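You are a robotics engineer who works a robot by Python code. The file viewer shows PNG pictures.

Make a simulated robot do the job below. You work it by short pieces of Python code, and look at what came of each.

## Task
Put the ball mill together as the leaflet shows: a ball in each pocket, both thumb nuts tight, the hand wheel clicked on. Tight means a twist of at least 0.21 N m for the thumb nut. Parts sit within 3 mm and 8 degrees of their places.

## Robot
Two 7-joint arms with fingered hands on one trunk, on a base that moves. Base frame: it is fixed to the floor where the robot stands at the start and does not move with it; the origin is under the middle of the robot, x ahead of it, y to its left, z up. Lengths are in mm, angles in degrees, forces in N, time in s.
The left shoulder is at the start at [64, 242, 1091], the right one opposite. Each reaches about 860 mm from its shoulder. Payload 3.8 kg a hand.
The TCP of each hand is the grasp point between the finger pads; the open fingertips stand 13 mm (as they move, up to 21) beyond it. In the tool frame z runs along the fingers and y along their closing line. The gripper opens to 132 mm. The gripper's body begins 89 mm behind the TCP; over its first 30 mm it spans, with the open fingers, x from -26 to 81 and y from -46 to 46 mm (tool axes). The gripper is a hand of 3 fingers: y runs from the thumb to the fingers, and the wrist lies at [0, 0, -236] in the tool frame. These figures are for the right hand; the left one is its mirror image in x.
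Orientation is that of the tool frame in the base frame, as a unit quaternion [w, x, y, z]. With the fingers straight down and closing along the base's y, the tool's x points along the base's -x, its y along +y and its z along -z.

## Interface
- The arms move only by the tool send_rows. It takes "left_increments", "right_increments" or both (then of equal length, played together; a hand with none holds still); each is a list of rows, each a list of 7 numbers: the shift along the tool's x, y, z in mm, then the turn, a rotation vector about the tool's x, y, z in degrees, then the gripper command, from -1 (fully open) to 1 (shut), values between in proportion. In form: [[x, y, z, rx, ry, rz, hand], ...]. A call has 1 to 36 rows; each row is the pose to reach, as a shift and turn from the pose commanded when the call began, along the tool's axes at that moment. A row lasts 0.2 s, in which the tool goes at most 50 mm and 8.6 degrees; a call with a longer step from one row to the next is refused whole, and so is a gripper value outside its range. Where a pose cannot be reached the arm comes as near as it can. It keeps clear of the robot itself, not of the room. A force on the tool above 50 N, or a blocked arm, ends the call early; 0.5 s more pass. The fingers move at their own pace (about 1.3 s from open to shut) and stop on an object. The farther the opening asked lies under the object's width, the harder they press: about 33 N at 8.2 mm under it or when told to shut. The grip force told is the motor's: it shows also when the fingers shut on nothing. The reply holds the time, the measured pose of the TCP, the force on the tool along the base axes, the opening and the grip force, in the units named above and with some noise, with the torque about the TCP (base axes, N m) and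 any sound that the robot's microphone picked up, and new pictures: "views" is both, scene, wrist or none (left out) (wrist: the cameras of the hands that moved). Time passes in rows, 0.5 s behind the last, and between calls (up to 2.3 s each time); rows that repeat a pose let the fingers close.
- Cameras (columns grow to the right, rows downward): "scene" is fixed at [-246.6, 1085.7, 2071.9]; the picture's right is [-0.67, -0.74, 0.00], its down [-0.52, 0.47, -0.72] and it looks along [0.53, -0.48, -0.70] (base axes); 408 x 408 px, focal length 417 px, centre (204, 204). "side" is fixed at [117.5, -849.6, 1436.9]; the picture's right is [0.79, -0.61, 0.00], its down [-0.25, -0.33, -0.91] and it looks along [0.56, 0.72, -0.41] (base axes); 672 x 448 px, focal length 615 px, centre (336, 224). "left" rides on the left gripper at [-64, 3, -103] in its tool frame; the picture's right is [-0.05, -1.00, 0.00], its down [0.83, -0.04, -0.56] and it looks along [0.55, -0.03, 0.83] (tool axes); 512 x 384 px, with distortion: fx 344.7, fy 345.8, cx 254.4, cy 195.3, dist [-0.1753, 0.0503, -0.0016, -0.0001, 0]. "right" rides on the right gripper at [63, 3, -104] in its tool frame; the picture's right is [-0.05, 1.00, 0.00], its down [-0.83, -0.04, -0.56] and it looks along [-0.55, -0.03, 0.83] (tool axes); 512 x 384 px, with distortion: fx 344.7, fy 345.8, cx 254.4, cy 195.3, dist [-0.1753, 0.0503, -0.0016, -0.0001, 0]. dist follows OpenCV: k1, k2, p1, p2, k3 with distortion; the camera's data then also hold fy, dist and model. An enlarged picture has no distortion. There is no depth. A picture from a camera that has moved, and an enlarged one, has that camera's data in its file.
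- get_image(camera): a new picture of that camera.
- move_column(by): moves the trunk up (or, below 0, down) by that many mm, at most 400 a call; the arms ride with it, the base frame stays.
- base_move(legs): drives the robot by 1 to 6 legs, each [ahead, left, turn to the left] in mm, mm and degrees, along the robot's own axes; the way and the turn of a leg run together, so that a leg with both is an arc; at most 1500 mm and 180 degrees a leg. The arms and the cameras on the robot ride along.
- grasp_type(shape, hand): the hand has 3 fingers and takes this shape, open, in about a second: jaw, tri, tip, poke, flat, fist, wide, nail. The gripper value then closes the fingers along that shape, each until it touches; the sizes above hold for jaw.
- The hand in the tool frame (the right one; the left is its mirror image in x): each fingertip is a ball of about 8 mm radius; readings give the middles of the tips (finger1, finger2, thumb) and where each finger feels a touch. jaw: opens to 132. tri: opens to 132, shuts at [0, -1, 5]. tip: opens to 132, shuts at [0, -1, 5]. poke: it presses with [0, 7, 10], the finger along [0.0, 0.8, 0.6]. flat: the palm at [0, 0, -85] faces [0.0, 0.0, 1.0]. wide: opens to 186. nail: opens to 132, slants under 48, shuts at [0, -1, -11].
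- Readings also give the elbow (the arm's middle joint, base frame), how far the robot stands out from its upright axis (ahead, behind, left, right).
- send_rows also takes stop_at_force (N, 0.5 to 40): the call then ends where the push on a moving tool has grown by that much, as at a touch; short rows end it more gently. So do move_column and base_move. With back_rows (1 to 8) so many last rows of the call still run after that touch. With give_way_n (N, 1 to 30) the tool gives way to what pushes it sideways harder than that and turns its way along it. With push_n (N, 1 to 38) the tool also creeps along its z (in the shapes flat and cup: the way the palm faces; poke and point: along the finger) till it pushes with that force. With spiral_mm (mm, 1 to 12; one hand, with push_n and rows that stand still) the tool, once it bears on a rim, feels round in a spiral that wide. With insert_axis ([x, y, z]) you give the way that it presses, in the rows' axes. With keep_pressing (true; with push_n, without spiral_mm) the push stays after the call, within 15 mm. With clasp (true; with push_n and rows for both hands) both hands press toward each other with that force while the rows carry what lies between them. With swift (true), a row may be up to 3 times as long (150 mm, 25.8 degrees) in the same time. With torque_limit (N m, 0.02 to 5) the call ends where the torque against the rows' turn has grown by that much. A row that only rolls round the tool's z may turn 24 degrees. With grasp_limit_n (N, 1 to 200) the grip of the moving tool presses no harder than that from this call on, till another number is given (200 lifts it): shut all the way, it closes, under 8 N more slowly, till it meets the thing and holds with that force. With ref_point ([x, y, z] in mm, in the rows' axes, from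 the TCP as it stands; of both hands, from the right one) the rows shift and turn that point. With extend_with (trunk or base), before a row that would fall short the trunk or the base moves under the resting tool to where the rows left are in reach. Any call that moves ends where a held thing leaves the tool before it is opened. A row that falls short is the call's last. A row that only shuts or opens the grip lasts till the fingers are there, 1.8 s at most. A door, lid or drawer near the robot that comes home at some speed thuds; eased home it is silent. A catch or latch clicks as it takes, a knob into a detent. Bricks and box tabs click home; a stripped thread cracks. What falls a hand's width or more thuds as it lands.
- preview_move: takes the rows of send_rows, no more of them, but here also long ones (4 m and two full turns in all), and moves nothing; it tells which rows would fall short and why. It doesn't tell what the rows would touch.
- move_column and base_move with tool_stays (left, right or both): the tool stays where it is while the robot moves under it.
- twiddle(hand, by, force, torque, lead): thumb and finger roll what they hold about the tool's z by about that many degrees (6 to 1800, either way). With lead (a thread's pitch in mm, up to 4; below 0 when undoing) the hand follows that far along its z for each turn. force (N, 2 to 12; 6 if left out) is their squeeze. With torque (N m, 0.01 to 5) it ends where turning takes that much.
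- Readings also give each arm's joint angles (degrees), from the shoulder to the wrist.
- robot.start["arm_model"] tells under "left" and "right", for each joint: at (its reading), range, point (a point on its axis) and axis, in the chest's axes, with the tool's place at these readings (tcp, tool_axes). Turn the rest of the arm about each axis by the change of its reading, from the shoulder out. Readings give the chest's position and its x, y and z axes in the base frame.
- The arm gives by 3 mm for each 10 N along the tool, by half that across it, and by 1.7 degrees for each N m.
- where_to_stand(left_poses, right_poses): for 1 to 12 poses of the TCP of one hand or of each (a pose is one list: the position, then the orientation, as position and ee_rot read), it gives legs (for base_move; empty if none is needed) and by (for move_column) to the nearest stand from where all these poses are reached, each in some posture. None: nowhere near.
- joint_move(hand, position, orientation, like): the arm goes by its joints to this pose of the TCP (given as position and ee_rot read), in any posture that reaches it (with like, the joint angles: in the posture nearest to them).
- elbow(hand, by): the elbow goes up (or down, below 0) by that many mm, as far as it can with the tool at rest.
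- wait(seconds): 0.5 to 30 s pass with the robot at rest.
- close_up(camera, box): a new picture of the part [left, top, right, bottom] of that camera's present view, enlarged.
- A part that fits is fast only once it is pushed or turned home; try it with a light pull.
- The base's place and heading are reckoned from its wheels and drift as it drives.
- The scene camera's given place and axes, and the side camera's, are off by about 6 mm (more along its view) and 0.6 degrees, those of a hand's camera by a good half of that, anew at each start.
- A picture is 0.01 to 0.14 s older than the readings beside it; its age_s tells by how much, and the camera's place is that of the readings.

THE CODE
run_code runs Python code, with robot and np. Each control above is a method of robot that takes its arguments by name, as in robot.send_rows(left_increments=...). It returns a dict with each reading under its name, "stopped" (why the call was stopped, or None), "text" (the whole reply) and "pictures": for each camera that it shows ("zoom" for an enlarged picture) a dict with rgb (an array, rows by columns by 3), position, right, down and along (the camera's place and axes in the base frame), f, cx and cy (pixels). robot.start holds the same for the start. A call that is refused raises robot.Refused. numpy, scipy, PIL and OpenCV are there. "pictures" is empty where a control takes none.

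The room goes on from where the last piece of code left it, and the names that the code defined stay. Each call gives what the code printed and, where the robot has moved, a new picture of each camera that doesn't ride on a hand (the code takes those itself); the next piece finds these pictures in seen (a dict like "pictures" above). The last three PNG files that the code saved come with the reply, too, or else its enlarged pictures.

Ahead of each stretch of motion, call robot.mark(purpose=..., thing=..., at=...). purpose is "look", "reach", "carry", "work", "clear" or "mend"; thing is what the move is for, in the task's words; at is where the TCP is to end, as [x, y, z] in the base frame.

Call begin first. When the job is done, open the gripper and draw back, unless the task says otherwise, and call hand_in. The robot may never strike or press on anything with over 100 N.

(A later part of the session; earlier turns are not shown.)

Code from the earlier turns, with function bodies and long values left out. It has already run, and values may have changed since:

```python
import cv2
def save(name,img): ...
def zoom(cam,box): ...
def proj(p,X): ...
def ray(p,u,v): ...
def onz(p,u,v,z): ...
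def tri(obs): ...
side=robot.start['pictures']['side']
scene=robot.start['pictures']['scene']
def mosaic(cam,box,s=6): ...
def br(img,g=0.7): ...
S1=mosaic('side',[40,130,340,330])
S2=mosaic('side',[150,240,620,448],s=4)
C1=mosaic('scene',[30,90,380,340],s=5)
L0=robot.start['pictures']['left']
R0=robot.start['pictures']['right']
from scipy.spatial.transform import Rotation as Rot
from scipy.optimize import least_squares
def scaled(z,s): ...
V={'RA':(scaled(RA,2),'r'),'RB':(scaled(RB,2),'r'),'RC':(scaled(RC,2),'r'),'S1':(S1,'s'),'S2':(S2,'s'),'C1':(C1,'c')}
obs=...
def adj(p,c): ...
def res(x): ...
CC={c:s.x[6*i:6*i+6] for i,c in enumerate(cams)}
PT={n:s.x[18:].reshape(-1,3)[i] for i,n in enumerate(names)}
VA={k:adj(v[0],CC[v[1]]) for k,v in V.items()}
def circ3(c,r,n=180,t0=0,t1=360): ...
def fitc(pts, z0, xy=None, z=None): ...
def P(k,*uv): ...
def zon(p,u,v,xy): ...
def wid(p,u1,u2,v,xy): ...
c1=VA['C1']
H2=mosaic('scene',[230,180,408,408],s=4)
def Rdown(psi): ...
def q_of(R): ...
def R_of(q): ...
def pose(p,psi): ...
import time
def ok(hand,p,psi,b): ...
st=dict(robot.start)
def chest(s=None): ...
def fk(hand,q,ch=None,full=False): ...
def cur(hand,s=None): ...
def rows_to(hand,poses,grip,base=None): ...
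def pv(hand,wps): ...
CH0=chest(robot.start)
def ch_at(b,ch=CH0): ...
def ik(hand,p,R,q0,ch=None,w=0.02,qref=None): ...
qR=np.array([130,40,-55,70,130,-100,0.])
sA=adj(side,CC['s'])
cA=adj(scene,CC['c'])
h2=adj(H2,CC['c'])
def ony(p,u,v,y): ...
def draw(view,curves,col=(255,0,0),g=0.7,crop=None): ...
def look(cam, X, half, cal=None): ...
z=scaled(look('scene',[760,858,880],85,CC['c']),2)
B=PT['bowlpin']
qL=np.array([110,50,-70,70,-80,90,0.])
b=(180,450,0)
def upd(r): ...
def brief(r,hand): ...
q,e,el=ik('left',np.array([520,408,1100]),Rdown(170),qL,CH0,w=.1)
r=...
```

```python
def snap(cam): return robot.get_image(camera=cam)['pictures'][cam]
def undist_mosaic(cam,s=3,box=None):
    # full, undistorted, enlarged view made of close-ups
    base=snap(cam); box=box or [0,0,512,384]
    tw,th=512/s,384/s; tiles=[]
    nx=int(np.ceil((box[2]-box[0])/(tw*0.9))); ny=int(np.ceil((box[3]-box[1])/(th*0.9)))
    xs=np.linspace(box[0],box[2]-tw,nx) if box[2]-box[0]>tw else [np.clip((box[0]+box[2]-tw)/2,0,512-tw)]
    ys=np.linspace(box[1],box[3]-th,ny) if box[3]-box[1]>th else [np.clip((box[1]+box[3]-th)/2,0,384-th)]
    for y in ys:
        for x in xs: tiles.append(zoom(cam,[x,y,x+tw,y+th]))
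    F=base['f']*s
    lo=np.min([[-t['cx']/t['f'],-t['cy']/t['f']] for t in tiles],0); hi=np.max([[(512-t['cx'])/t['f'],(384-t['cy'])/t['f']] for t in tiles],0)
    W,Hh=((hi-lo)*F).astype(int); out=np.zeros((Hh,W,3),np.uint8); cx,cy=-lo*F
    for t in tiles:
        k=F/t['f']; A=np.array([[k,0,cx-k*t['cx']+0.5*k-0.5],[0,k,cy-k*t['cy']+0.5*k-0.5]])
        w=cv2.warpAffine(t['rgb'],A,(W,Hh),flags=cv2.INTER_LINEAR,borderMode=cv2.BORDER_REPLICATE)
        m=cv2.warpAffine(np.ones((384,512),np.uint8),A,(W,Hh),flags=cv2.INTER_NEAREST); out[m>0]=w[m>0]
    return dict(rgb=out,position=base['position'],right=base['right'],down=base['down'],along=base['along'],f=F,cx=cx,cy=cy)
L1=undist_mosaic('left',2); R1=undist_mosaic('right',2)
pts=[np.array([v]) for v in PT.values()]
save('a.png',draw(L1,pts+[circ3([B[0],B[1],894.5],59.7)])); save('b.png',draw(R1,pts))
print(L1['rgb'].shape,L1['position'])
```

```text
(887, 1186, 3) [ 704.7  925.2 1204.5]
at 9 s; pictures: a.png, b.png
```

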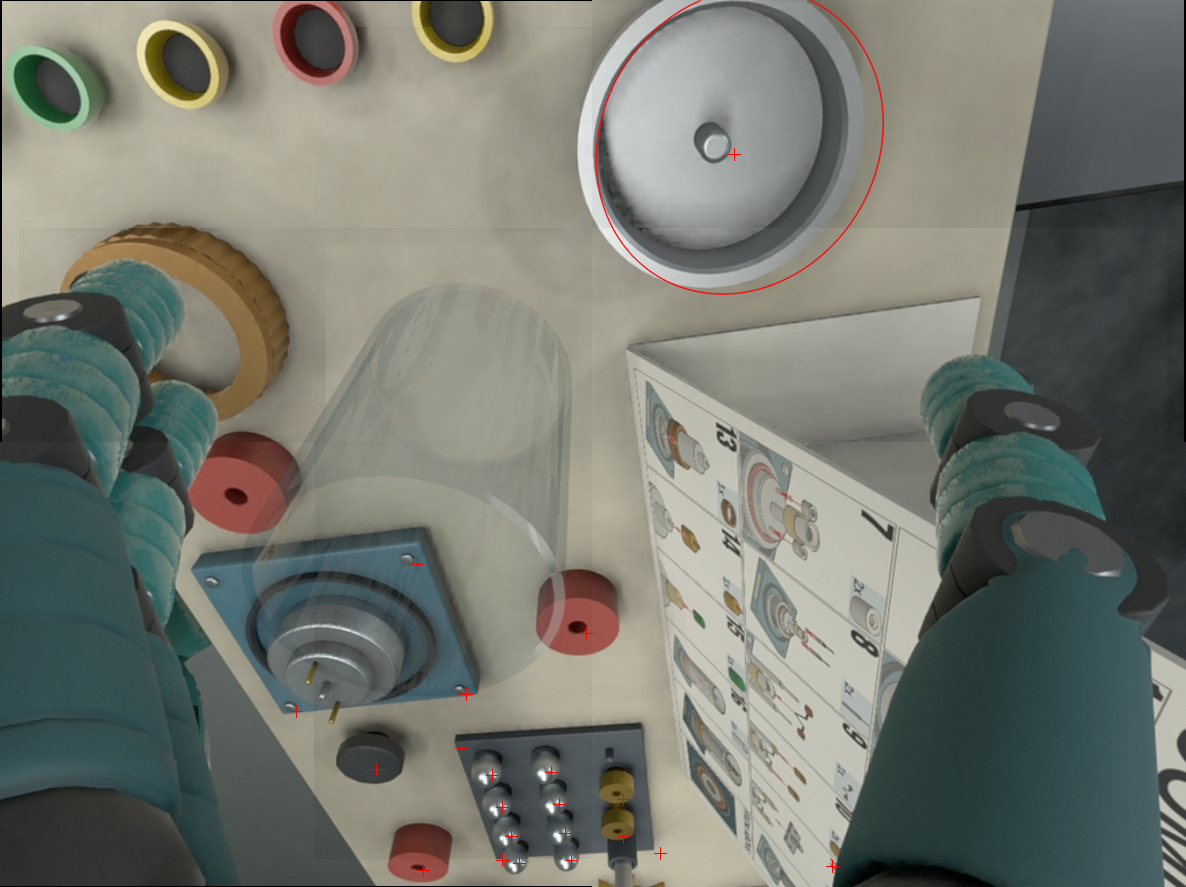

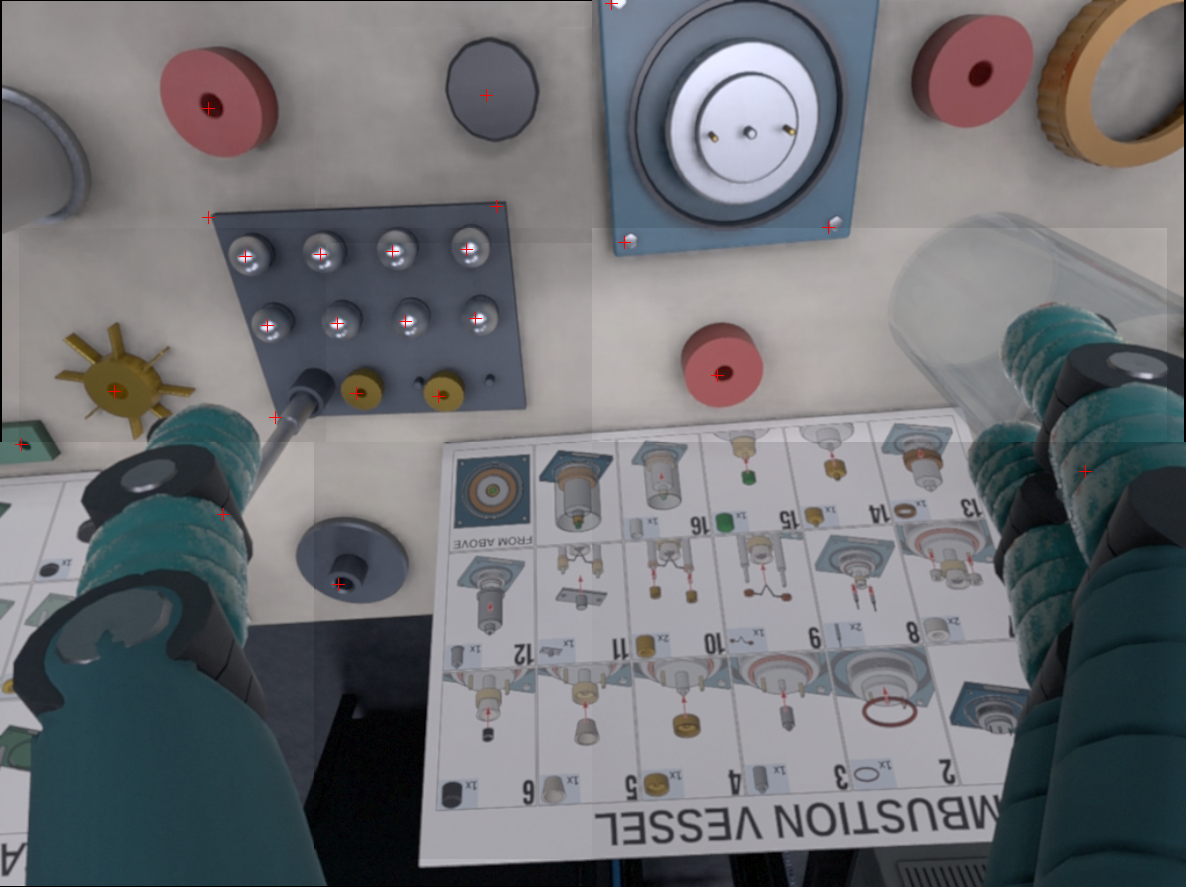

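```python
NOM={'left':(np.array([-64,3,-103.]),None),'right':(np.array([63,3,-104.]),None)}
def cam_in_tool(hand,p,s=None):
    P,R=cur(hand,s); return R.T@(p['position']-P),R.T@np.stack([p['right'],p['down'],p['along']],1)
for h,v0,v1 in(('left',L0,L1),('right',R0,R1)):
    a=cam_in_tool(h,v0,robot.start); b=cam_in_tool(h,v1); print(h,a[0],b[0]); print(np.round(a[1],4).tolist()); print(np.round(b[1],4).tolist())
def sph(view,c,r,n=90):
    d=np.array(c)-view['position']; L=np.linalg.norm(d); d/=L
    a=np.cross(d,[0.3,0.2,1]); a/=np.linalg.norm(a); b=np.cross(d,a)
    rr=r*np.sqrt(1-r*r/L/L); cc=np.array(c)-d*r*r/L; t=np.linspace(0,2*np.pi,n)
    return cc+rr*(np.outer(np.cos(t),a)+np.outer(np.sin(t),b))
def tips(hand,s=None):
    s=s or st; P,R=cur(hand,s); return [P+R@np.array(t) for t in s[hand+'_fingertips']]
ims=[]
for h in('left','right'):
    row=[]
    for t in tips(h):
        z=look(h,t,20); row.append(draw(z,[sph(z,t,8),np.array([t])]))
    ims.append(np.hstack(row))
save('a.png',np.vstack(ims))
```

```text
left [ -65.7     4.91 -103.99] [ -65.36    0.88 -105.2 ]
[[-0.0531, 0.83, 0.5552], [-0.9986, -0.0429, -0.0314], [-0.0022, -0.5561, 0.8311]]
[[-0.0516, 0.83, 0.5556], [-0.9986, -0.0439, -0.0273], [0.0018, -0.5562, 0.831]]
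right [  62.      3.71 -104.09] [  63.59    4.16 -105.07]
[[-0.0549, -0.8308, -0.5539], [0.9985, -0.0447, -0.032], [0.0017, -0.5548, 0.8319]]
[[-0.053, -0.83, -0.5552], [0.9986, -0.044, -0.0295], [0.0001, -0.5559, 0.8312]]
at 9 s; pictures: a.png
```

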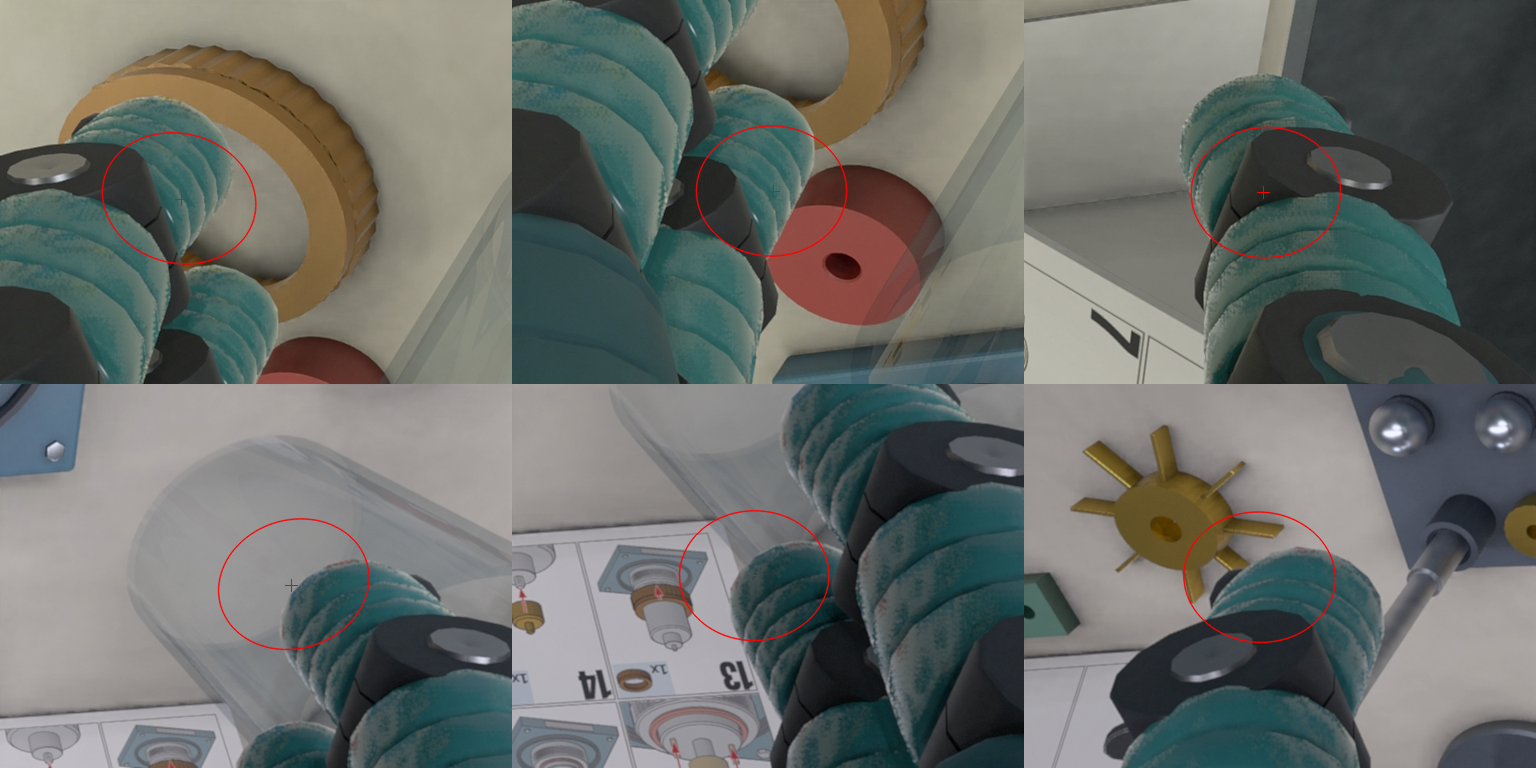

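```python
def gval(gap,full=132.): return float(np.clip(1-2*gap/full,-1,1))
def yaw(R): return float(np.degrees(np.arctan2(R[1,1],R[0,1])))
GR={'left':-1.,'right':-1.}
def dense(hand,wps,rad=60):
    # wps: (p,psi[,grip]); psi unwrapped to lie near the one before
    p0,R0=cur(hand); a=yaw(R0); g=GR[hand]; K=[np.r_[p0,a,g]]
    for w in wps:
        b=a if w[1] is None else a+((w[1]-a+180)%360-180); a=b
        if len(w)>2: g=w[2]
        K.append(np.r_[np.array(w[0],float),b,g])
    K=np.array(K); out=[K[0]]
    for i in range(1,len(K)):
        if i<len(K)-1:
            l0=np.linalg.norm(K[i,:3]-K[i-1,:3]); l1=np.linalg.norm(K[i+1,:3]-K[i,:3])
            rr=rad[i-1] if hasattr(rad,'__len__') else rad
            f0=min(rr/max(l0,1e-6),0.5 if i>1 else 0.7); f1=min(rr/max(l1,1e-6),0.5 if i<len(K)-2 else 0.7)
            A=K[i]+(K[i-1]-K[i])*f0; Bq=K[i]+(K[i+1]-K[i])*f1; s=out[-1]
            out+=[s+(A-s)*t for t in np.linspace(0,1,40)[1:]]
            out+=[(1-t)**2*A+2*t*(1-t)*K[i]+t*t*Bq for t in np.linspace(0,1,40)[1:]]
        else:
            s=out[-1]; out+=[s+(K[i]-s)*t for t in np.linspace(0,1,40)[1:]]
    return np.array(out)
def cost(D,v,w):
    d=np.diff(D,axis=0); return np.r_[0,np.cumsum(np.maximum(np.linalg.norm(d[:,:3],axis=1)/v,np.abs(d[:,3])/w)+1e-9)]
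def plan(hand,wps,v=44,w=7.5,rad=60,N=None,ramp=2.5):
    D=dense(hand,wps,rad); S=cost(D,v,w); n=int(np.ceil(max(S[-1]+ramp,2*np.sqrt(S[-1]*ramp)) if S[-1]>=ramp else max(2,2*np.sqrt(S[-1]*ramp))))
    n=N or n; ta=min(ramp,n/2); vm=S[-1]/(n-ta); t=np.arange(1,n+1.)
    s=np.where(t<ta,vm*t*t/2/ta,np.where(t>n-ta,S[-1]-vm*(n-t)**2/2/ta,vm*(t-ta/2)))
    Q=np.stack([np.interp(s,S,D[:,k]) for k in range(5)],1)
    p0,R0=cur(hand); tilt=Rot.from_matrix(R0@Rdown(yaw(R0)).T).as_rotvec()
    poses=[(q[:3],Rot.from_rotvec(tilt*max(0,1-(i+1)/min(n,4))).as_matrix()@Rdown(q[3])) for i,q in enumerate(Q)]
    return rows_to(hand,poses,Q[:,4]),Q
LOG=[]
def send(check=True,**kw):
    if check:
        pr=robot.preview_move(**{k:v for k,v in kw.items() if k.endswith('_increments')})
        for k,v in pr.items():
            if 'fall short' in k and v and not str(v).lower().startswith(('no','none')): raise RuntimeError(k+': '+str(v))
    r=upd(robot.send_rows(**kw))
    for h in('left','right'):
        if h+'_increments' in kw:
            GR[h]=kw[h+'_increments'][-1][6]; brief(r,h)
            if h in r['pictures']: LOG.append((h,cam_in_tool(h,r['pictures'][h],r)))
    return r
def go(hand,wps,v=44,w=7.5,rad=60,hold=0,**kw):
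    rows,Q=plan(hand,wps,v,w,rad); rows+=[rows[-1]]*hold
    kw.setdefault('views','wrist')
    return send(**{hand+'_increments':rows},**kw)
rows,Q=plan('left',[([750,858,1010],200),([755,857,935],205)]); print(Q.round(1))
print(robot.preview_move(left_increments=rows))
```

```text
[[ 697.4  860.5 1095.   171.9   -1. ]
 [ 705.4  860.1 1082.1  176.1   -1. ]
 [ 718.   859.5 1061.6  182.9   -1. ]
 [ 731.2  858.9 1037.9  190.    -1. ]
 [ 743.9  858.1 1006.9  197.2   -1. ]
 [ 752.5  857.5  968.4  202.6   -1. ]
 [ 754.4  857.1  943.3  204.4   -1. ]
 [ 755.   857.   935.   205.    -1. ]]
{'stopped': None, 'text': 'every row is in reach\nleft fingertips at the last pose, as now bent (base frame): [[683.0, 837.0, 930.0], [693.0, 815.0, 930.0], [823.0, 889.0, 931.0]]', 'every row is in reach': '', 'left fingertips at the last pose, as now bent (base frame)': [[683.0, 837.0, 930.0], [693.0, 815.0, 930.0], [823.0, 889.0, 931.0]], 'pictures': {}}
at 9 s; pictures: scene, side
```

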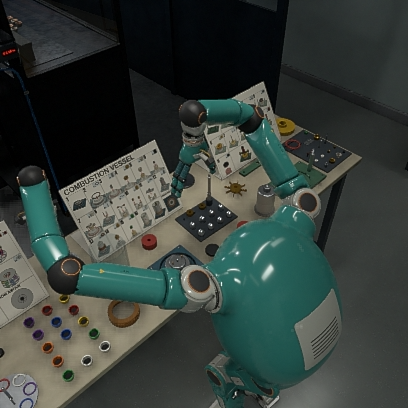

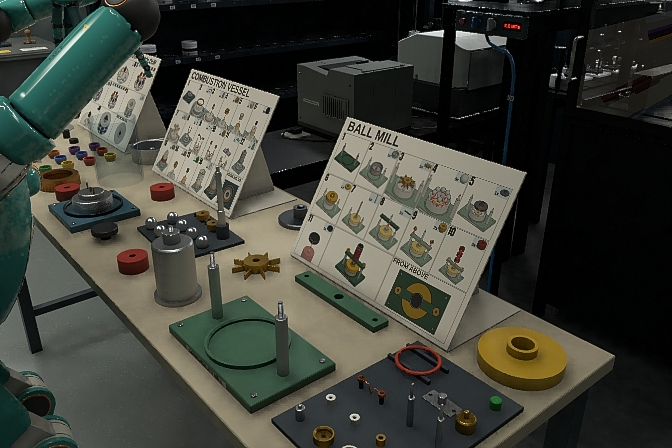

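```python
L1h=undist_mosaic('left',4); R1h=undist_mosaic('right',4); st1=dict(st)
robot.mark(purpose='reach',thing='bowl',at=[755,857,935])
r=go('left',[([750,858,1010],200),([755,857,935],205)])
print(LOG[-1]); L2h=undist_mosaic('left',4); st2=dict(st); print(r['pictures']['left']['position'],L2h['position'])
L2=scaled(L2h,0.5)
save('a.png',draw(L2,[np.array([v]) for v in PT.values()]+[circ3([B[0],B[1],894.5],59.7)]+[sph(L2,t,8) for t in tips('left')]))
```

```text
t=11.2 stopped=None position=[753.5, 856.4, 934.7] wrist_force=[-0.4, 0.0, -0.5] ft_torque=[0.02, -0.01, -0.01] finger_gap=131.9 grasp_force=0.0 joint angles=[118.0, 78.4, -97.5, 73.2, -71.3, 83.6, 41.9] left joints allow a turn about the tool's z of=[210.0, -130.0]
('left', (array([ -63.87,    0.52, -104.6 ]), array([[-0.05,  0.83,  0.55],
       [-1.  , -0.04, -0.03],
       [-0.  , -0.55,  0.83]])))
[ 726.8  914.6 1039.2] [ 726.8  914.6 1039.2]
at 11 s; pictures: scene, side, a.png
```

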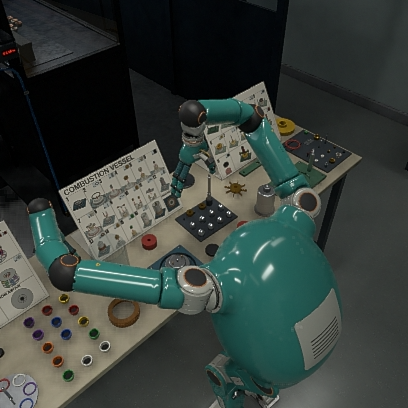

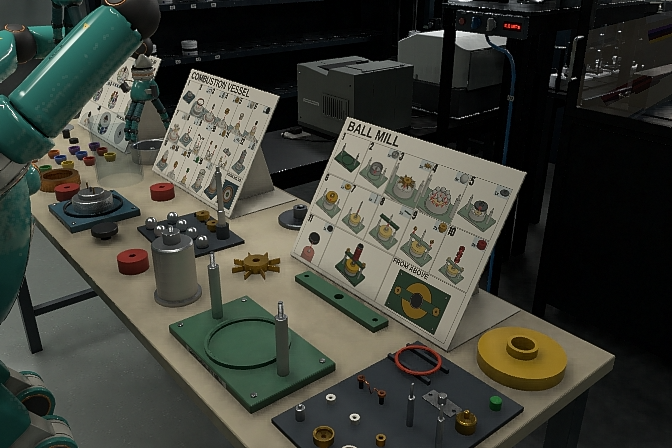

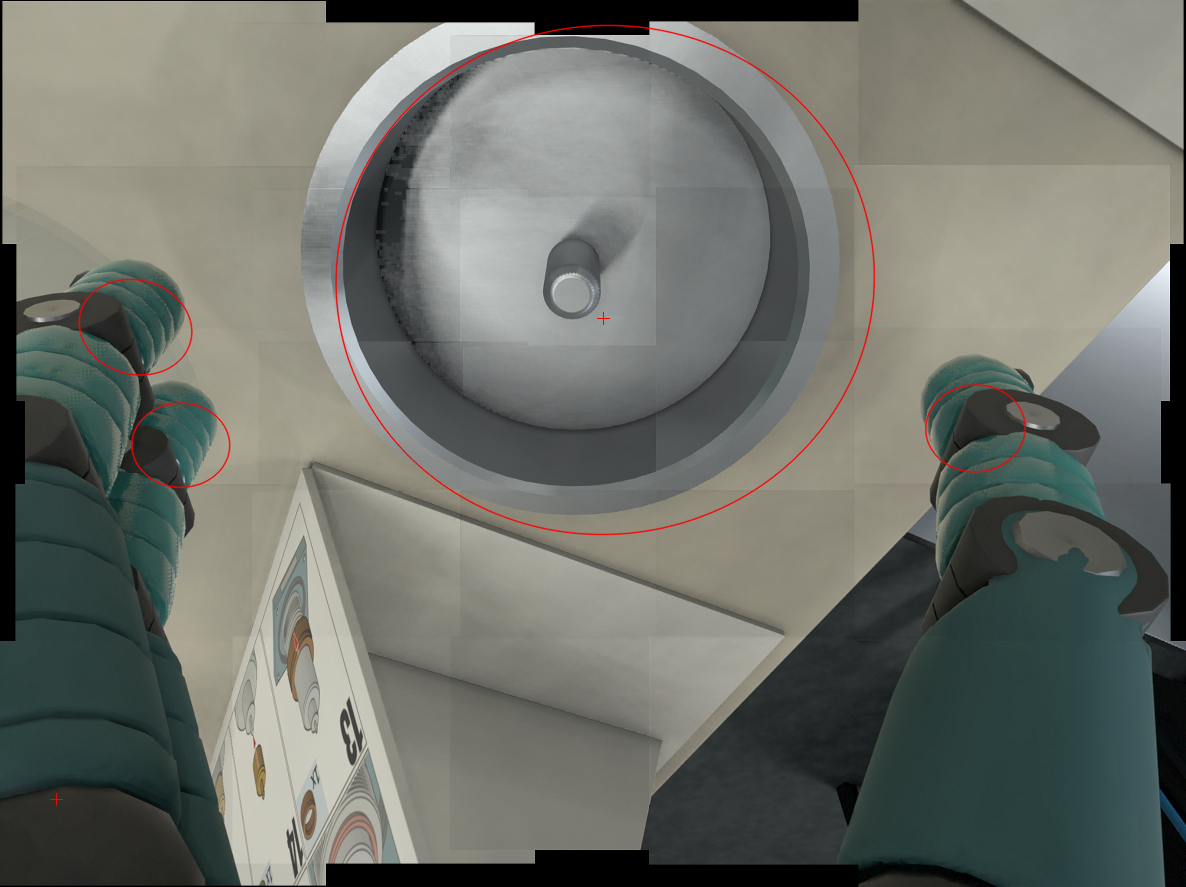

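```python
from scipy.ndimage import map_coordinates, gaussian_filter
def mk(al,sgn):
    al=np.array(al)/np.linalg.norm(al); r=np.cross(al,[0,0,-1.]); r/=np.linalg.norm(r); return np.stack([r,np.cross(al,r),al],1)
MN={'left':(np.array([-63.5,3.4,-103.5]),mk([0.5552,-0.0297,0.8312],1)),'right':(np.array([63.5,3.4,-103.5]),mk([-0.5545,-0.0300,0.8316],1))}
print(MN)
def camR(v): 
    M=np.stack([v['right'],v['down'],v['along']],1); U,_,Vt=np.linalg.svd(M); return U@Vt
def tool_of(hand,v):
    R=camR(v)@MN[hand][1].T; return v['position']-R@MN[hand][0],R
HE={'left':np.zeros(6),'right':np.zeros(6)}
def cal(hand,v,he=None):
    # true camera from the given one; he: shift (tool axes) and turn (tool axes)
    he=HE[hand] if he is None else he
    P,R=tool_of(hand,v); d=dict(v); d['position']=P+R@(MN[hand][0]+he[:3])
    M=R@Rot.from_rotvec(np.radians(he[3:])).as_matrix()@MN[hand][1]
    d['right'],d['down'],d['along']=M.T; return d
def edges(view,curve,k=8,sig=1.0,pol=0,thr=2.0,img=None):
    if img is None:
        if '_sm' not in view or view['_sm'][0]!=sig: view['_sm']=(sig,gaussian_filter(view['rgb'].astype(np.float32),(sig,sig,0)))
        img=view['_sm'][1]
    uv=proj(view,curve); t=np.gradient(uv,axis=0); n=np.stack([t[:,1],-t[:,0]],1); n/=np.linalg.norm(n,axis=1)[:,None]+1e-9
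    s=np.arange(-k-1,k+1.01,0.5); G=uv[:,None,:]+s[None,:,None]*n[:,None,:]-0.5
    Hh,W=img.shape[:2]; ok=((G[...,0]>2)&(G[...,0]<W-3)&(G[...,1]>2)&(G[...,1]<Hh-3)).all(1)
    pr=np.stack([map_coordinates(img[...,c],[G[...,1],G[...,0]],order=1,mode='nearest') for c in range(img.shape[2])],-1)
    ok&=~(np.abs(pr).sum(-1)<1).any(1)
    g=pr[:,2:]-pr[:,:-2]; m=np.linalg.norm(g,axis=-1) if pol==0 else pol*g.mean(-1)*1.7; ss=s[1:-1]
    i=m[:,1:-1].argmax(1)+1; a=np.arange(len(i)); m0,m1,m2=m[a,i-1],m[a,i],m[a,i+1]
    off=ss[i]+0.5*np.clip(0.5*(m0-m2)/(m0-2*m1+m2-1e-9),-1,1); ok&=(m1>thr)&(m1>=m0)&(m1>=m2)
    return uv+off[:,None]*n,n,ok
def efit(items,x0,ks=(12,6,3),prior=None,sig=1.0,thr=2.0):
    # items: (view, fn(x)->3D curve[, polarity])
    x=np.array(x0,float); x00=x.copy()
    for k in ks:
        E=[edges(it[0],it[1](x),k,sig,it[2] if len(it)>2 else 0,thr) for it in items]
        def f(y):
            r=[((proj(it[0],it[1](y))-e[0])*e[1]).sum(1)[e[2]] for it,e in zip(items,E)]
            if prior is not None: r.append((y-x00)/np.array(prior))
            return np.concatenate(r)
        s=least_squares(f,x,loss='cauchy',f_scale=max(0.6,k/5)); x=s.x
    return x,(round(float(np.median(np.abs(s.fun))),2),round(float(np.mean(np.abs(s.fun)<1)),2),len(s.fun)),E
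def sarc(view,c,r,t0,t1,n=40):
    # arc of a sphere's outline; angles in the picture: 0 right, 90 up
    d=np.array(c)-view['position']; L=np.linalg.norm(d); d=d/L
    a=view['right']-d*(view['right']@d); a/=np.linalg.norm(a); b=np.cross(a,d)
    t=np.radians(np.linspace(t0,t1,n)); return np.array(c)-d*r*r/L+r*np.sqrt(1-r*r/L/L)*(np.outer(np.cos(t),a)+np.outer(np.sin(t),b))
def crop(view,X,half,size=500,curves=(),pts=(),g=0.7):
    uv=proj(view,X)[0]; h=half*view['f']/((np.array(X)-view['position'])@view['along']); k=size/2/h
    A=np.array([[k,0,size/2-k*uv[0]+0.5*k-0.5],[0,k,size/2-k*uv[1]+0.5*k-0.5]])
    d=dict(view); d.pop('_sm',None); d['rgb']=cv2.warpAffine(view['rgb'],A,(size,size),flags=cv2.INTER_CUBIC); d['f']=view['f']*k; d['cx']=(view['cx']-uv[0])*k+size/2; d['cy']=(view['cy']-uv[1])*k+size/2
    im=draw(d,curves,g=g)
    for p in pts: cv2.circle(im,tuple(np.round((p-uv)*k+size/2-0.5).astype(int).tolist()),1,(0,255,0),-1)
    return im
v=L2h; P_,R_=tool_of('left',v); print(P_,yaw(R_),R_[:,2])
TIPOBS={'left':[],'right':[]}; ims=[]
for t,(a0,a1) in zip(st['left_fingertips'],[(-10,130),(-10,115),(60,190)]):
    c=P_+R_@np.array(t)-4.8*v['right']*(1 if t[1]>0 else 0.5)-5*v['down']
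    fn=lambda x:sarc(v,c+x[0]*v['right']+x[1]*v['down'],x[2],a0,a1)
    x,q,E=efit([(v,fn)],[0,0,8.3],ks=(25,12,6,4),prior=[5,5,.3]); print(x,q)
    cc=c+x[0]*v['right']+x[1]*v['down']; TIPOBS['left'].append((v,np.array(t),proj(v,cc)[0],x[2]))
    ims.append(crop(v,cc,16,400,[sph(v,cc,x[2])],E[0][0][E[0][2]]))
save('a.png',np.hstack(ims))
```

```text
{'left': (array([ -63.5,    3.4, -103.5]), array([[ 0.05, -0.83,  0.56],
       [ 1.  ,  0.04, -0.03],
       [ 0.  ,  0.56,  0.83]])), 'right': (array([  63.5,    3.4, -103.5]), array([[ 0.05,  0.83, -0.55],
       [-1.  ,  0.04, -0.03],
       [ 0.  ,  0.56,  0.83]]))}
[759.71 851.4  940.82] 26.62722499538185 [ 0.43 -0.82 -0.38]
[ 0.88 -0.9   8.2 ] (0.38, 0.68, 22)
[1.05 1.16 8.67] (1.71, 0.36, 28)
[-0.51  0.24  7.01] (1.67, 0.42, 33)
at 11 s; pictures: a.png
```

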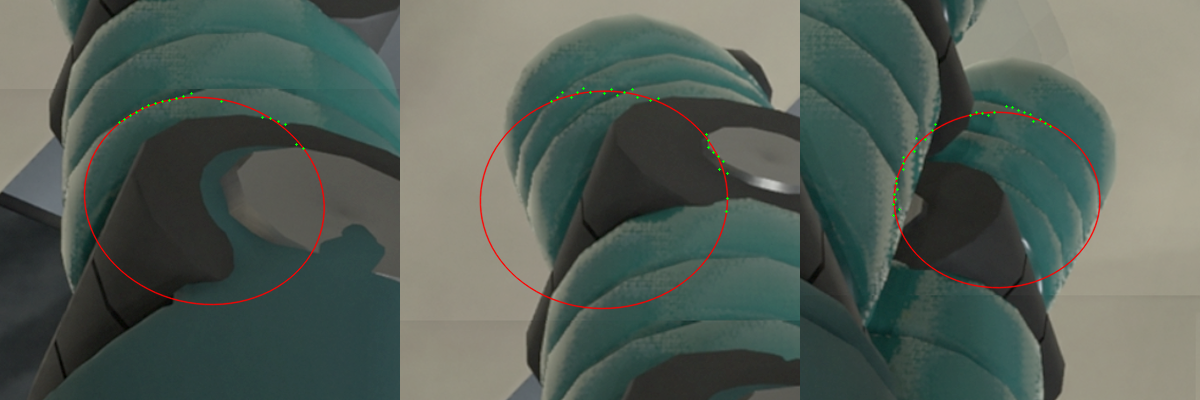

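```python
def mk(al):
    al=np.array(al)/np.linalg.norm(al); r=np.cross(al,[0,0,1.]); r/=np.linalg.norm(r); return np.stack([r,np.cross(al,r),al],1)
MN={'left':(np.array([-63.5,3.4,-103.5]),mk([0.5552,-0.0297,0.8312])),'right':(np.array([63.5,3.4,-103.5]),mk([-0.5545,-0.0300,0.8316]))}
print(MN['left'][1].T,MN['right'][1].T)
for h,v,s_ in(('left',L0,robot.start),('left',L1h,st1),('left',L2h,st2),('right',R0,robot.start),('right',R1h,st1)):
    P_,R_=tool_of(h,v); print(h,P_,round(yaw(R_),2),(R_[:,2]*57.3)[:2],P_-cur(h,s_)[0])
def fit_tips(hand,v,tl,arcs,d0):
    P_,R_=tool_of(hand,v); ims=[]; out=[]
    for t,(a0,a1),dd in zip(tl,arcs,d0):
        c=P_+R_@np.array(t)+dd[0]*v['right']+dd[1]*v['down']
        fn=lambda x:sarc(v,c+x[0]*v['right']+x[1]*v['down'],x[2],a0,a1)
        x,q,E=efit([(v,fn)],[0,0,8.3],ks=(22,12,6,4),prior=[5,5,.2]); print(x,q)
        cc=c+x[0]*v['right']+x[1]*v['down']; out.append((v,np.array(t),proj(v,cc)[0],x[2]))
        ims.append(crop(v,cc,16,400,[sph(v,cc,x[2])],E[0][0][E[0][2]]))
    return out,np.hstack(ims)
TIPOBS['left'],i1=fit_tips('left',L2h,st['left_fingertips'],[(0,130),(0,115),(60,180)],[(-4.3,-4.5),(-5,-4.5),(-3,-5.5)])
TIPOBS['right'],i2=fit_tips('right',R1h,st['right_fingertips'],[(50,180),(70,180),(0,120)],[(6,5),(6,4),(5.5,5)])
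save('a.png',np.vstack([i1,i2]))
```

```text
[[-0.05 -1.    0.  ]
 [ 0.83 -0.04 -0.56]
 [ 0.56 -0.03  0.83]] [[-0.05  1.    0.  ]
 [-0.83 -0.04 -0.56]
 [-0.55 -0.03  0.83]]
left [ 289.8  332.3 1152.4] 89.98 [-0.   -0.01] [2.2 1.3 0.5]
left [ 697.2   862.02 1101.02] 170.33 [-0.1 -0. ] [2.5  1.42 1.72]
left [756.07 858.29 935.62] -155.26 [-0.22 -0.03] [2.57 1.89 0.92]
right [ 304.72   17.77 1233.15] 89.95 [-0.04  0.02] [1.42 0.07 0.55]
right [ 480.79  470.02 1233.71] 90.29 [-0.07  0.11] [-0.01  0.82  1.61]
[1.48 0.46 7.01] (0.36, 0.79, 43)
[ 0.76 -0.32  7.19] (0.41, 0.93, 43)
[-1.49  0.01  8.05] (0.63, 0.79, 43)
[-0.77 -2.04  6.31] (0.68, 0.54, 41)
[-1.18 -0.55  8.3 ] (0.49, 0.68, 40)
[-0.15 -0.94  8.38] (0.65, 0.75, 40)
at 11 s; pictures: a.png
```

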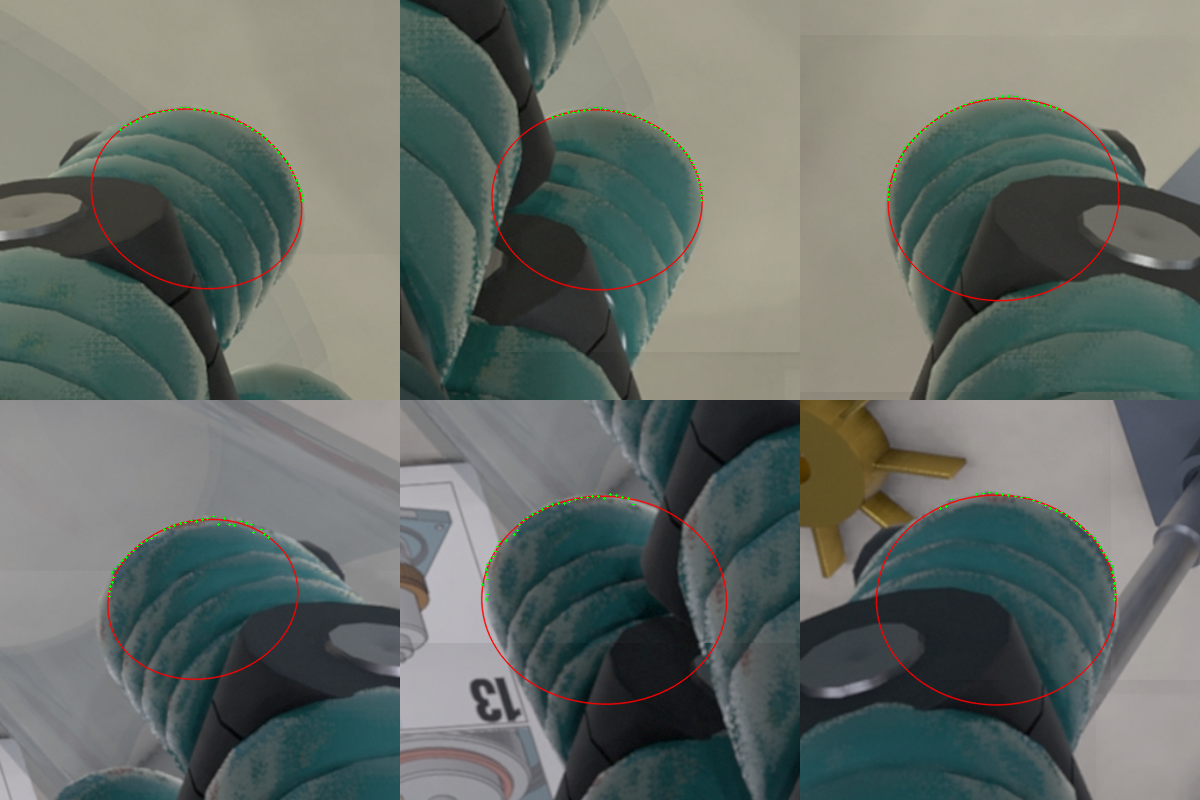

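```python
def fit_tips(hand,v,tl,arcs,d0,rs=(7.8,7.8,8.2)):
    P_,R_=tool_of(hand,v); out=[]
    for t,(a0,a1),dd,rr in zip(tl,arcs,d0,rs):
        c=P_+R_@np.array(t)+dd[0]*v['right']+dd[1]*v['down']
        fn=lambda x:sarc(v,c+x[0]*v['right']+x[1]*v['down'],rr,a0,a1)
        x,q,E=efit([(v,fn)],[0,0],ks=(22,12,7),prior=[5,5]); print(x+dd,q)
        cc=c+x[0]*v['right']+x[1]*v['down']; out.append((v,np.array(t),proj(v,cc)[0],rr))
    return out
TIPOBS['left']=fit_tips('left',L2h,st['left_fingertips'],[(0,120),(0,115),(60,180)],[(-3.5,-3.5),(-5,-4.5),(-4.5,-5.5)])
TIPOBS['right']=fit_tips('right',R1h,st['right_fingertips'],[(60,180),(70,180),(0,120)],[(6,4),(4.6,3),(5.5,4)])
def strip(v): return {k:x for k,x in v.items() if k not in('rgb','_sm')}
# views: name -> (view, camera, stand, pose id, pixel sigma)
VW={'RA':(V['RA'][0],'right',0,'r0',1.),'RB':(V['RB'][0],'right',0,'r0',1.),'RC':(V['RC'][0],'right',0,'r0',1.),'S1':(S1,'side',0,None,1.),'S2':(S2,'side',0,None,1.),'C1':(C1,'scene',0,None,1.),
 'L1':(L1,'left',1,'l1',.8),'R1':(R1,'right',1,'r1',.8),'L2':(L2,'left',1,'l2',.8)}
def addobs(view,d):
    for n,uv in d.items(): obs.setdefault(n,{})[view]=uv
addobs('L1',dict(bowlpin=(715,146),w2=(577,627),w3=(235,495),w1=(419,867),fb3=(408,559),fb2=(460,690),fb1=(290,707),fb4=(212,582),nut1=(618,831),wheel=(369,763),lf2=(979,297)))
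addobs('R1',dict(w1=(211,105),wheel=(492,91),w3=(980,73),w2=(724,373),fb2=(629,240),fb3=(836,222),spider=(117,391),nut1=(361,393),nut2=(443,395),ring=(344,583),barL=(25,445),b4=(249,257),b5=(323,254),b6=(396,252),b7=(470,249),b0=(269,327),b1=(341,324),b2=(410,321),b3=(480,318)))
addobs('L2',dict(bowlpin=(571,293),lf2=(783,633)))
addobs('C1',dict(w3=(598,1012),fb4=(731,1002),lf2=(202,730)))
for n in('trayA','trayB','trayC'): obs.pop(n,None)
DR={0:np.zeros(3)}
def drift(v,d,c=np.array([500,0,0.])):
    # odometry frame -> world
    R=Rot.from_euler('z',d[2],degrees=True).as_matrix(); o=dict(v); o['position']=R@(v['position']-c)+c+[d[0],d[1],0]
    for k in('right','down','along'): o[k]=R@v[k]
    return o
def BA(verbose=True):
    global PT,HE,CC,DR,VA
    names=[n for n in obs if len(obs[n])>1]; stands=sorted({v[2] for v in VW.values()}-{0}); pids=sorted({v[3] for v in VW.values() if v[3]})
    SV={k:strip(v[0]) for k,v in VW.items()}
    keys=[('side',[5,5,5,.4,.4,.4]),('scene',[5,5,5,.4,.4,.4]),('left',[4,4,4,.35,.35,.35]),('right',[4,4,4,.35,.35,.35]),('oleft',[1.5,1.5,1.5]),('oright',[1.5,1.5,1.5])]+[(s_,[15,15,1.5]) for s_ in stands]+[(p,[.4,.4,.4,.06,.06,.06]) for p in pids]
    idx={}; n0=0
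    for k,s_ in keys: idx[k]=slice(n0,n0+len(s_)); n0+=len(s_)
    sg=np.concatenate([s_ for k,s_ in keys])
    def views(x,src):
        o={}
        for k,(v,c,s_,pid,_) in VW.items():
            v=src[k]
            if c in('side','scene'): o[k]=adj(v,x[idx[c]])
            else:
                w=adj(cal(c,v,x[idx[c]]),x[idx[pid]]+np.r_[x[idx['o'+c]],0,0,0]); o[k]=drift(w,x[idx[s_]]) if s_ else w
        return o
    X0=np.array([PT[n] if n in PT else tri([(SV[k],*uv) for k,uv in obs[n].items()])[0] for n in names])
    byv={k:([i for i,n in enumerate(names) if k in obs[n]],np.array([obs[n][k] for n in names if k in obs[n]],float)) for k in VW}
    TO=[(h,strip(v),t,uv,tool_of(h,v)) for h in TIPOBS for v,t,uv,_ in TIPOBS[h]]
    def f(x):
        W=views(x,SV); X=x[n0:].reshape(-1,3); r=[x[:n0]/sg]
        for k,(ii,uv) in byv.items():
            if len(ii): r.append(((proj(W[k],X[ii])-uv)/VW[k][4]).ravel())
        for grp,s_ in((('boltA','boltB','boltC','boltD'),.2),(['b%d'%i for i in range(8)],.3),(('w1','w2','w3'),.2),(('fb1','fb2','fb3','fb4'),.2)):
            zs=np.array([X[names.index(b)][2] for b in grp]); r.append((zs-zs.mean())/s_)
        for h,v,t,uv,(P_,R_) in TO: r.append((proj(cal(h,v,x[idx[h]]),P_+R_@t)[0]-uv)/(0.6*v['f']/125))
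        return np.concatenate(r)
    s=least_squares(f,np.r_[np.zeros(n0),X0.ravel()],loss='soft_l1',max_nfev=25); x=s.x
    for i,n in enumerate(names): PT[n]=x[n0:].reshape(-1,3)[i]
    HE={h:x[idx[h]] for h in('left','right')}; CC={'s':x[idx['side']],'c':x[idx['scene']]}
    for s_ in stands: DR[s_]=x[idx[s_]]
    VA=views(x,{k:v[0] for k,v in VW.items()})
    sd=np.sqrt(np.diag(np.linalg.inv(s.jac.T@s.jac)))
    if verbose:
        for k,_ in keys:
            if k not in pids: print(k,x[idx[k]],'+-',sd[idx[k]])
        print('rms',np.sqrt(np.mean(s.fun**2)).round(2),'tips',s.fun[-2*len(TO):])
        for k,(ii,uv) in byv.items():
            if len(ii):
                e=np.linalg.norm(proj(VA[k],x[n0:].reshape(-1,3)[ii])-uv,axis=1)
                if e.max()>2*VW[k][4]: print(k,[(names[i],round(a,1)) for i,a in zip(ii,e) if a>2*VW[k][4]])
    return {k:x[idx[k]] for k,_ in keys}
SOL=BA()
for n in('bowlpin','boltA','boltD','w1','w3','ring','lid'): print(n,PT[n])
v=cal('left',L2h); c0=onz(cal('left',L2),571,293,885.5); print(c0)
x,q,E=efit([(v,lambda x:circ3([x[0],x[1],x[2]],59.7))],[c0[0],c0[1],894.5],ks=(25,12,5)); print(x,q, tool_of('left',L2h)[0])
```

```text
[-3.36 -3.33] (0.95, 0.5, 42)
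[-4.74 -4.31] (0.56, 0.71, 42)
[-4.39 -5.36] (0.6, 0.67, 42)
[5.88 4.55] (1.93, 0.38, 40)
[4.51 2.98] (0.66, 0.52, 42)
[5.51 3.93] (0.78, 0.71, 42)
side [ 0.9   2.09  0.59 -0.28 -0.56  0.16] +- [3.6  4.36 3.36 0.12 0.19 0.17]
scene [-0.07  0.3   0.09  0.47 -0.14  0.03] +- [4.1  4.16 4.04 0.13 0.16 0.16]
left [ 0.87 -0.98 -0.09 -0.11  0.25 -0.18] +- [1.82 2.02 2.57 0.24 0.21 0.25]
right [ 1.1  -1.24  0.68  0.08  0.02  0.07] +- [2.09 2.4  2.37 0.15 0.18 0.18]
oleft [ 0.16 -0.08 -0.13] +- [1.44 1.42 1.44]
oright [-0.53 -0.55 -0.21] +- [1.51 1.55 1.44]
1 [ 0.11 -0.28 -0.41] +- [2.55 2.32 0.27]
rms 2.46 tips [ 3.87  2.92  5.68  4.22  6.18  7.05 -7.65 -5.95 -4.62 -2.78 -6.37 -4.34]
S1 [('boltA', np.float64(6.5)), ('boltB', np.float64(2.5)), ('postL', np.float64(3.3)), ('postLsh', np.float64(3.0)), ('w1', np.float64(4.0)), ('w2', np.float64(3.0)), ('nut1', np.float64(2.2)), ('nut2', np.float64(2.3)), ('shaft', np.float64(5.1)), ('ring', np.float64(8.0)), ('vessel', np.float64(4.8)), ('barL', np.float64(3.9)), ('bowlpin', np.float64(7.6)), ('fb1', np.float64(2.9))]
S2 [('boltA', np.float64(5.7)), ('boltB', np.float64(2.1)), ('boltC', np.float64(8.5)), ('boltD', np.float64(5.6)), ('barM', np.float64(4.0)), ('lid', np.float64(12.4)), ('green', np.float64(12.7))]
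C1 [('w3', np.float64(3.2)), ('fb4', np.float64(9.7)), ('lf2', np.float64(10.7))]
L1 [('bowlpin', np.float64(1.8)), ('w3', np.float64(7.6)), ('fb4', np.float64(5.7)), ('lf2', np.float64(3.2))]
R1 [('spider', np.float64(1.8)), ('ring', np.float64(2.4)), ('fb3', np.float64(2.1)), ('b0', np.float64(2.5)), ('b6', np.float64(2.0)), ('w3', np.float64(7.3))]
L2 [('bowlpin', np.float64(3.6)), ('lf2', np.float64(9.7))]
bowlpin [758.8  858.04 885.55]
boltA [442.94 -19.66 870.09]
boltD [ 570.63 -236.69  870.15]
w1 [464.68 243.44 880.49]
w3 [467.67 695.22 882.2 ]
ring [851.02 227.23 888.7 ]
lid [ 820.71 -405.63  889.11]
[751.65 859.18 885.5 ]
[752.4  857.83 892.14] (0.48, 0.94, 158) [756.07 858.29 935.62]
at 11 s; pictures: none, as the robot has not moved
```

```python
class Sol: pass
def gn(f,x0,it=7,c=2.5,nprior=0):
    x=np.array(x0,float)
    for k in range(it):
        r=f(x)
        if k<3 or k==it-1: J=np.stack([(f(x+1e-4*e)-r)/1e-4 for e in np.eye(len(x))],1)
        w=np.ones(len(r)) if k<2 else 1/(1+(r/c)**2); w[:nprior]=1
        x=x-np.linalg.solve(J.T@(J*w[:,None])+1e-9*np.eye(len(x)),J.T@(w*r))
    s=Sol(); s.x=x; s.fun=f(x); s.jac=J*np.sqrt(w)[:,None]; return s
_ls=least_squares
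def BA2(**k):
    global least_squares
    least_squares=lambda f,x0,**kw: gn(f,x0)
    try: return BA(**k)
    finally: least_squares=_ls
t=time.time(); SOL=BA2(); print(time.time()-t)
for n in('bowlpin','boltA','boltD','w1','w3','ring','lid'): print(n,PT[n])
v=cal('left',L2h); c0=onz(cal('left',L2),571,293,885.5); print(c0)
x,q,E=efit([(v,lambda x:circ3([x[0],x[1],x[2]],59.7))],[c0[0],c0[1],894.5],ks=(25,12,5)); print(x,q, tool_of('left',L2h)[0])
```

```text
side [ 6.47  5.02 -0.84 -0.26 -0.14  0.13] +- [2.66 3.17 1.92 0.07 0.1  0.13]
scene [-0.89  3.54  3.73  0.49 -0.15 -0.17] +- [3.39 3.44 3.29 0.09 0.11 0.13]
left [ 3.13 -4.37 -2.81  0.08  0.04  0.22] +- [0.46 0.59 0.59 0.14 0.11 0.14]
right [ 3.86 -5.22  2.06 -0.1  -0.12  0.16] +- [0.5  0.5  0.57 0.09 0.11 0.13]
oleft [-0.5  -0.05 -0.17] +- [1.28 1.25 1.22]
oright [ 0.11 -0.66 -0.06] +- [1.2  1.23 1.18]
1 [ 2.6   0.09 -0.19] +- [1.53 1.63 0.1 ]
rms 0.55 tips [-0.81 -1.24  1.58  0.29  0.13  1.07 -1.19 -1.61  1.21  0.95  0.11  0.26]
C1 [('ring', np.float64(2.0))]
R1 [('ring', np.float64(2.3)), ('b0', np.float64(2.2)), ('b6', np.float64(1.7))]
0.5734217166900635
bowlpin [760.98 857.06 884.68]
boltA [441.95 -22.98 868.83]
boltD [ 569.03 -240.21  868.82]
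w1 [464.32 240.63 878.74]
w3 [471.87 695.23 878.78]
ring [851.18 224.15 887.41]
lid [ 819.23 -410.15  887.8 ]
[755.89 858.22 885.5 ]
[756.28 857.78 894.53] (0.25, 0.97, 158) [756.07 858.29 935.62]
at 11 s; pictures: none, as the robot has not moved
```

```python
_cur0=cur
def cur(hand,s=None):
    if s is not None: return _cur0(hand,s)
    return tool_of(hand,snap(hand))
def grab(hand,wps,g=1.0,v=30,extra=1,**kw):
    rows,Q=plan(hand,wps,v=v); rows+= [rows[-1]]+[rows[-1][:6]+[g]]*extra
    kw.setdefault('views','wrist')
    return send(**{hand+'_increments':rows},**kw)
robot.mark(purpose='reach',thing='bowl',at=[756,858,886])
r=grab('left',[([756.3,857.8,886.5],205)],extra=2)
print(r['left_fingertips'],cur('left')[0])
def view(hand,s=2,box=None): return cal(hand,undist_mosaic(hand,s,box))
v=view('left'); save('a.png',br(v['rgb']))
```

```text
t=13.9 stopped=None position=[754.3, 857.3, 886.4] wrist_force=[0.6, 0.2, 1.0] ft_torque=[0.01, 0.0, -0.03] finger_gap=115.1 grasp_force=33.0 joint angles=[112.8, 77.4, -97.9, 74.3, -72.4, 77.6, 42.9] left_mean force=[-0.42, -0.17, 0.32] left_touch=[[-10.5, 61.0, 6.0], [9.7, 59.3, 6.2], [0.1, -59.3, 0.0]] right_mean force=[0.06, -0.07, 0.11] left joints allow a turn about the tool's z of=[210.0, -130.0]
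[[-12.8, 64.3, 6.6], [12.1, 64.2, 5.7], [0.5, -65.1, 5.7]] [757.86 857.79 885.79]
at 14 s; pictures: scene, side, a.png
```

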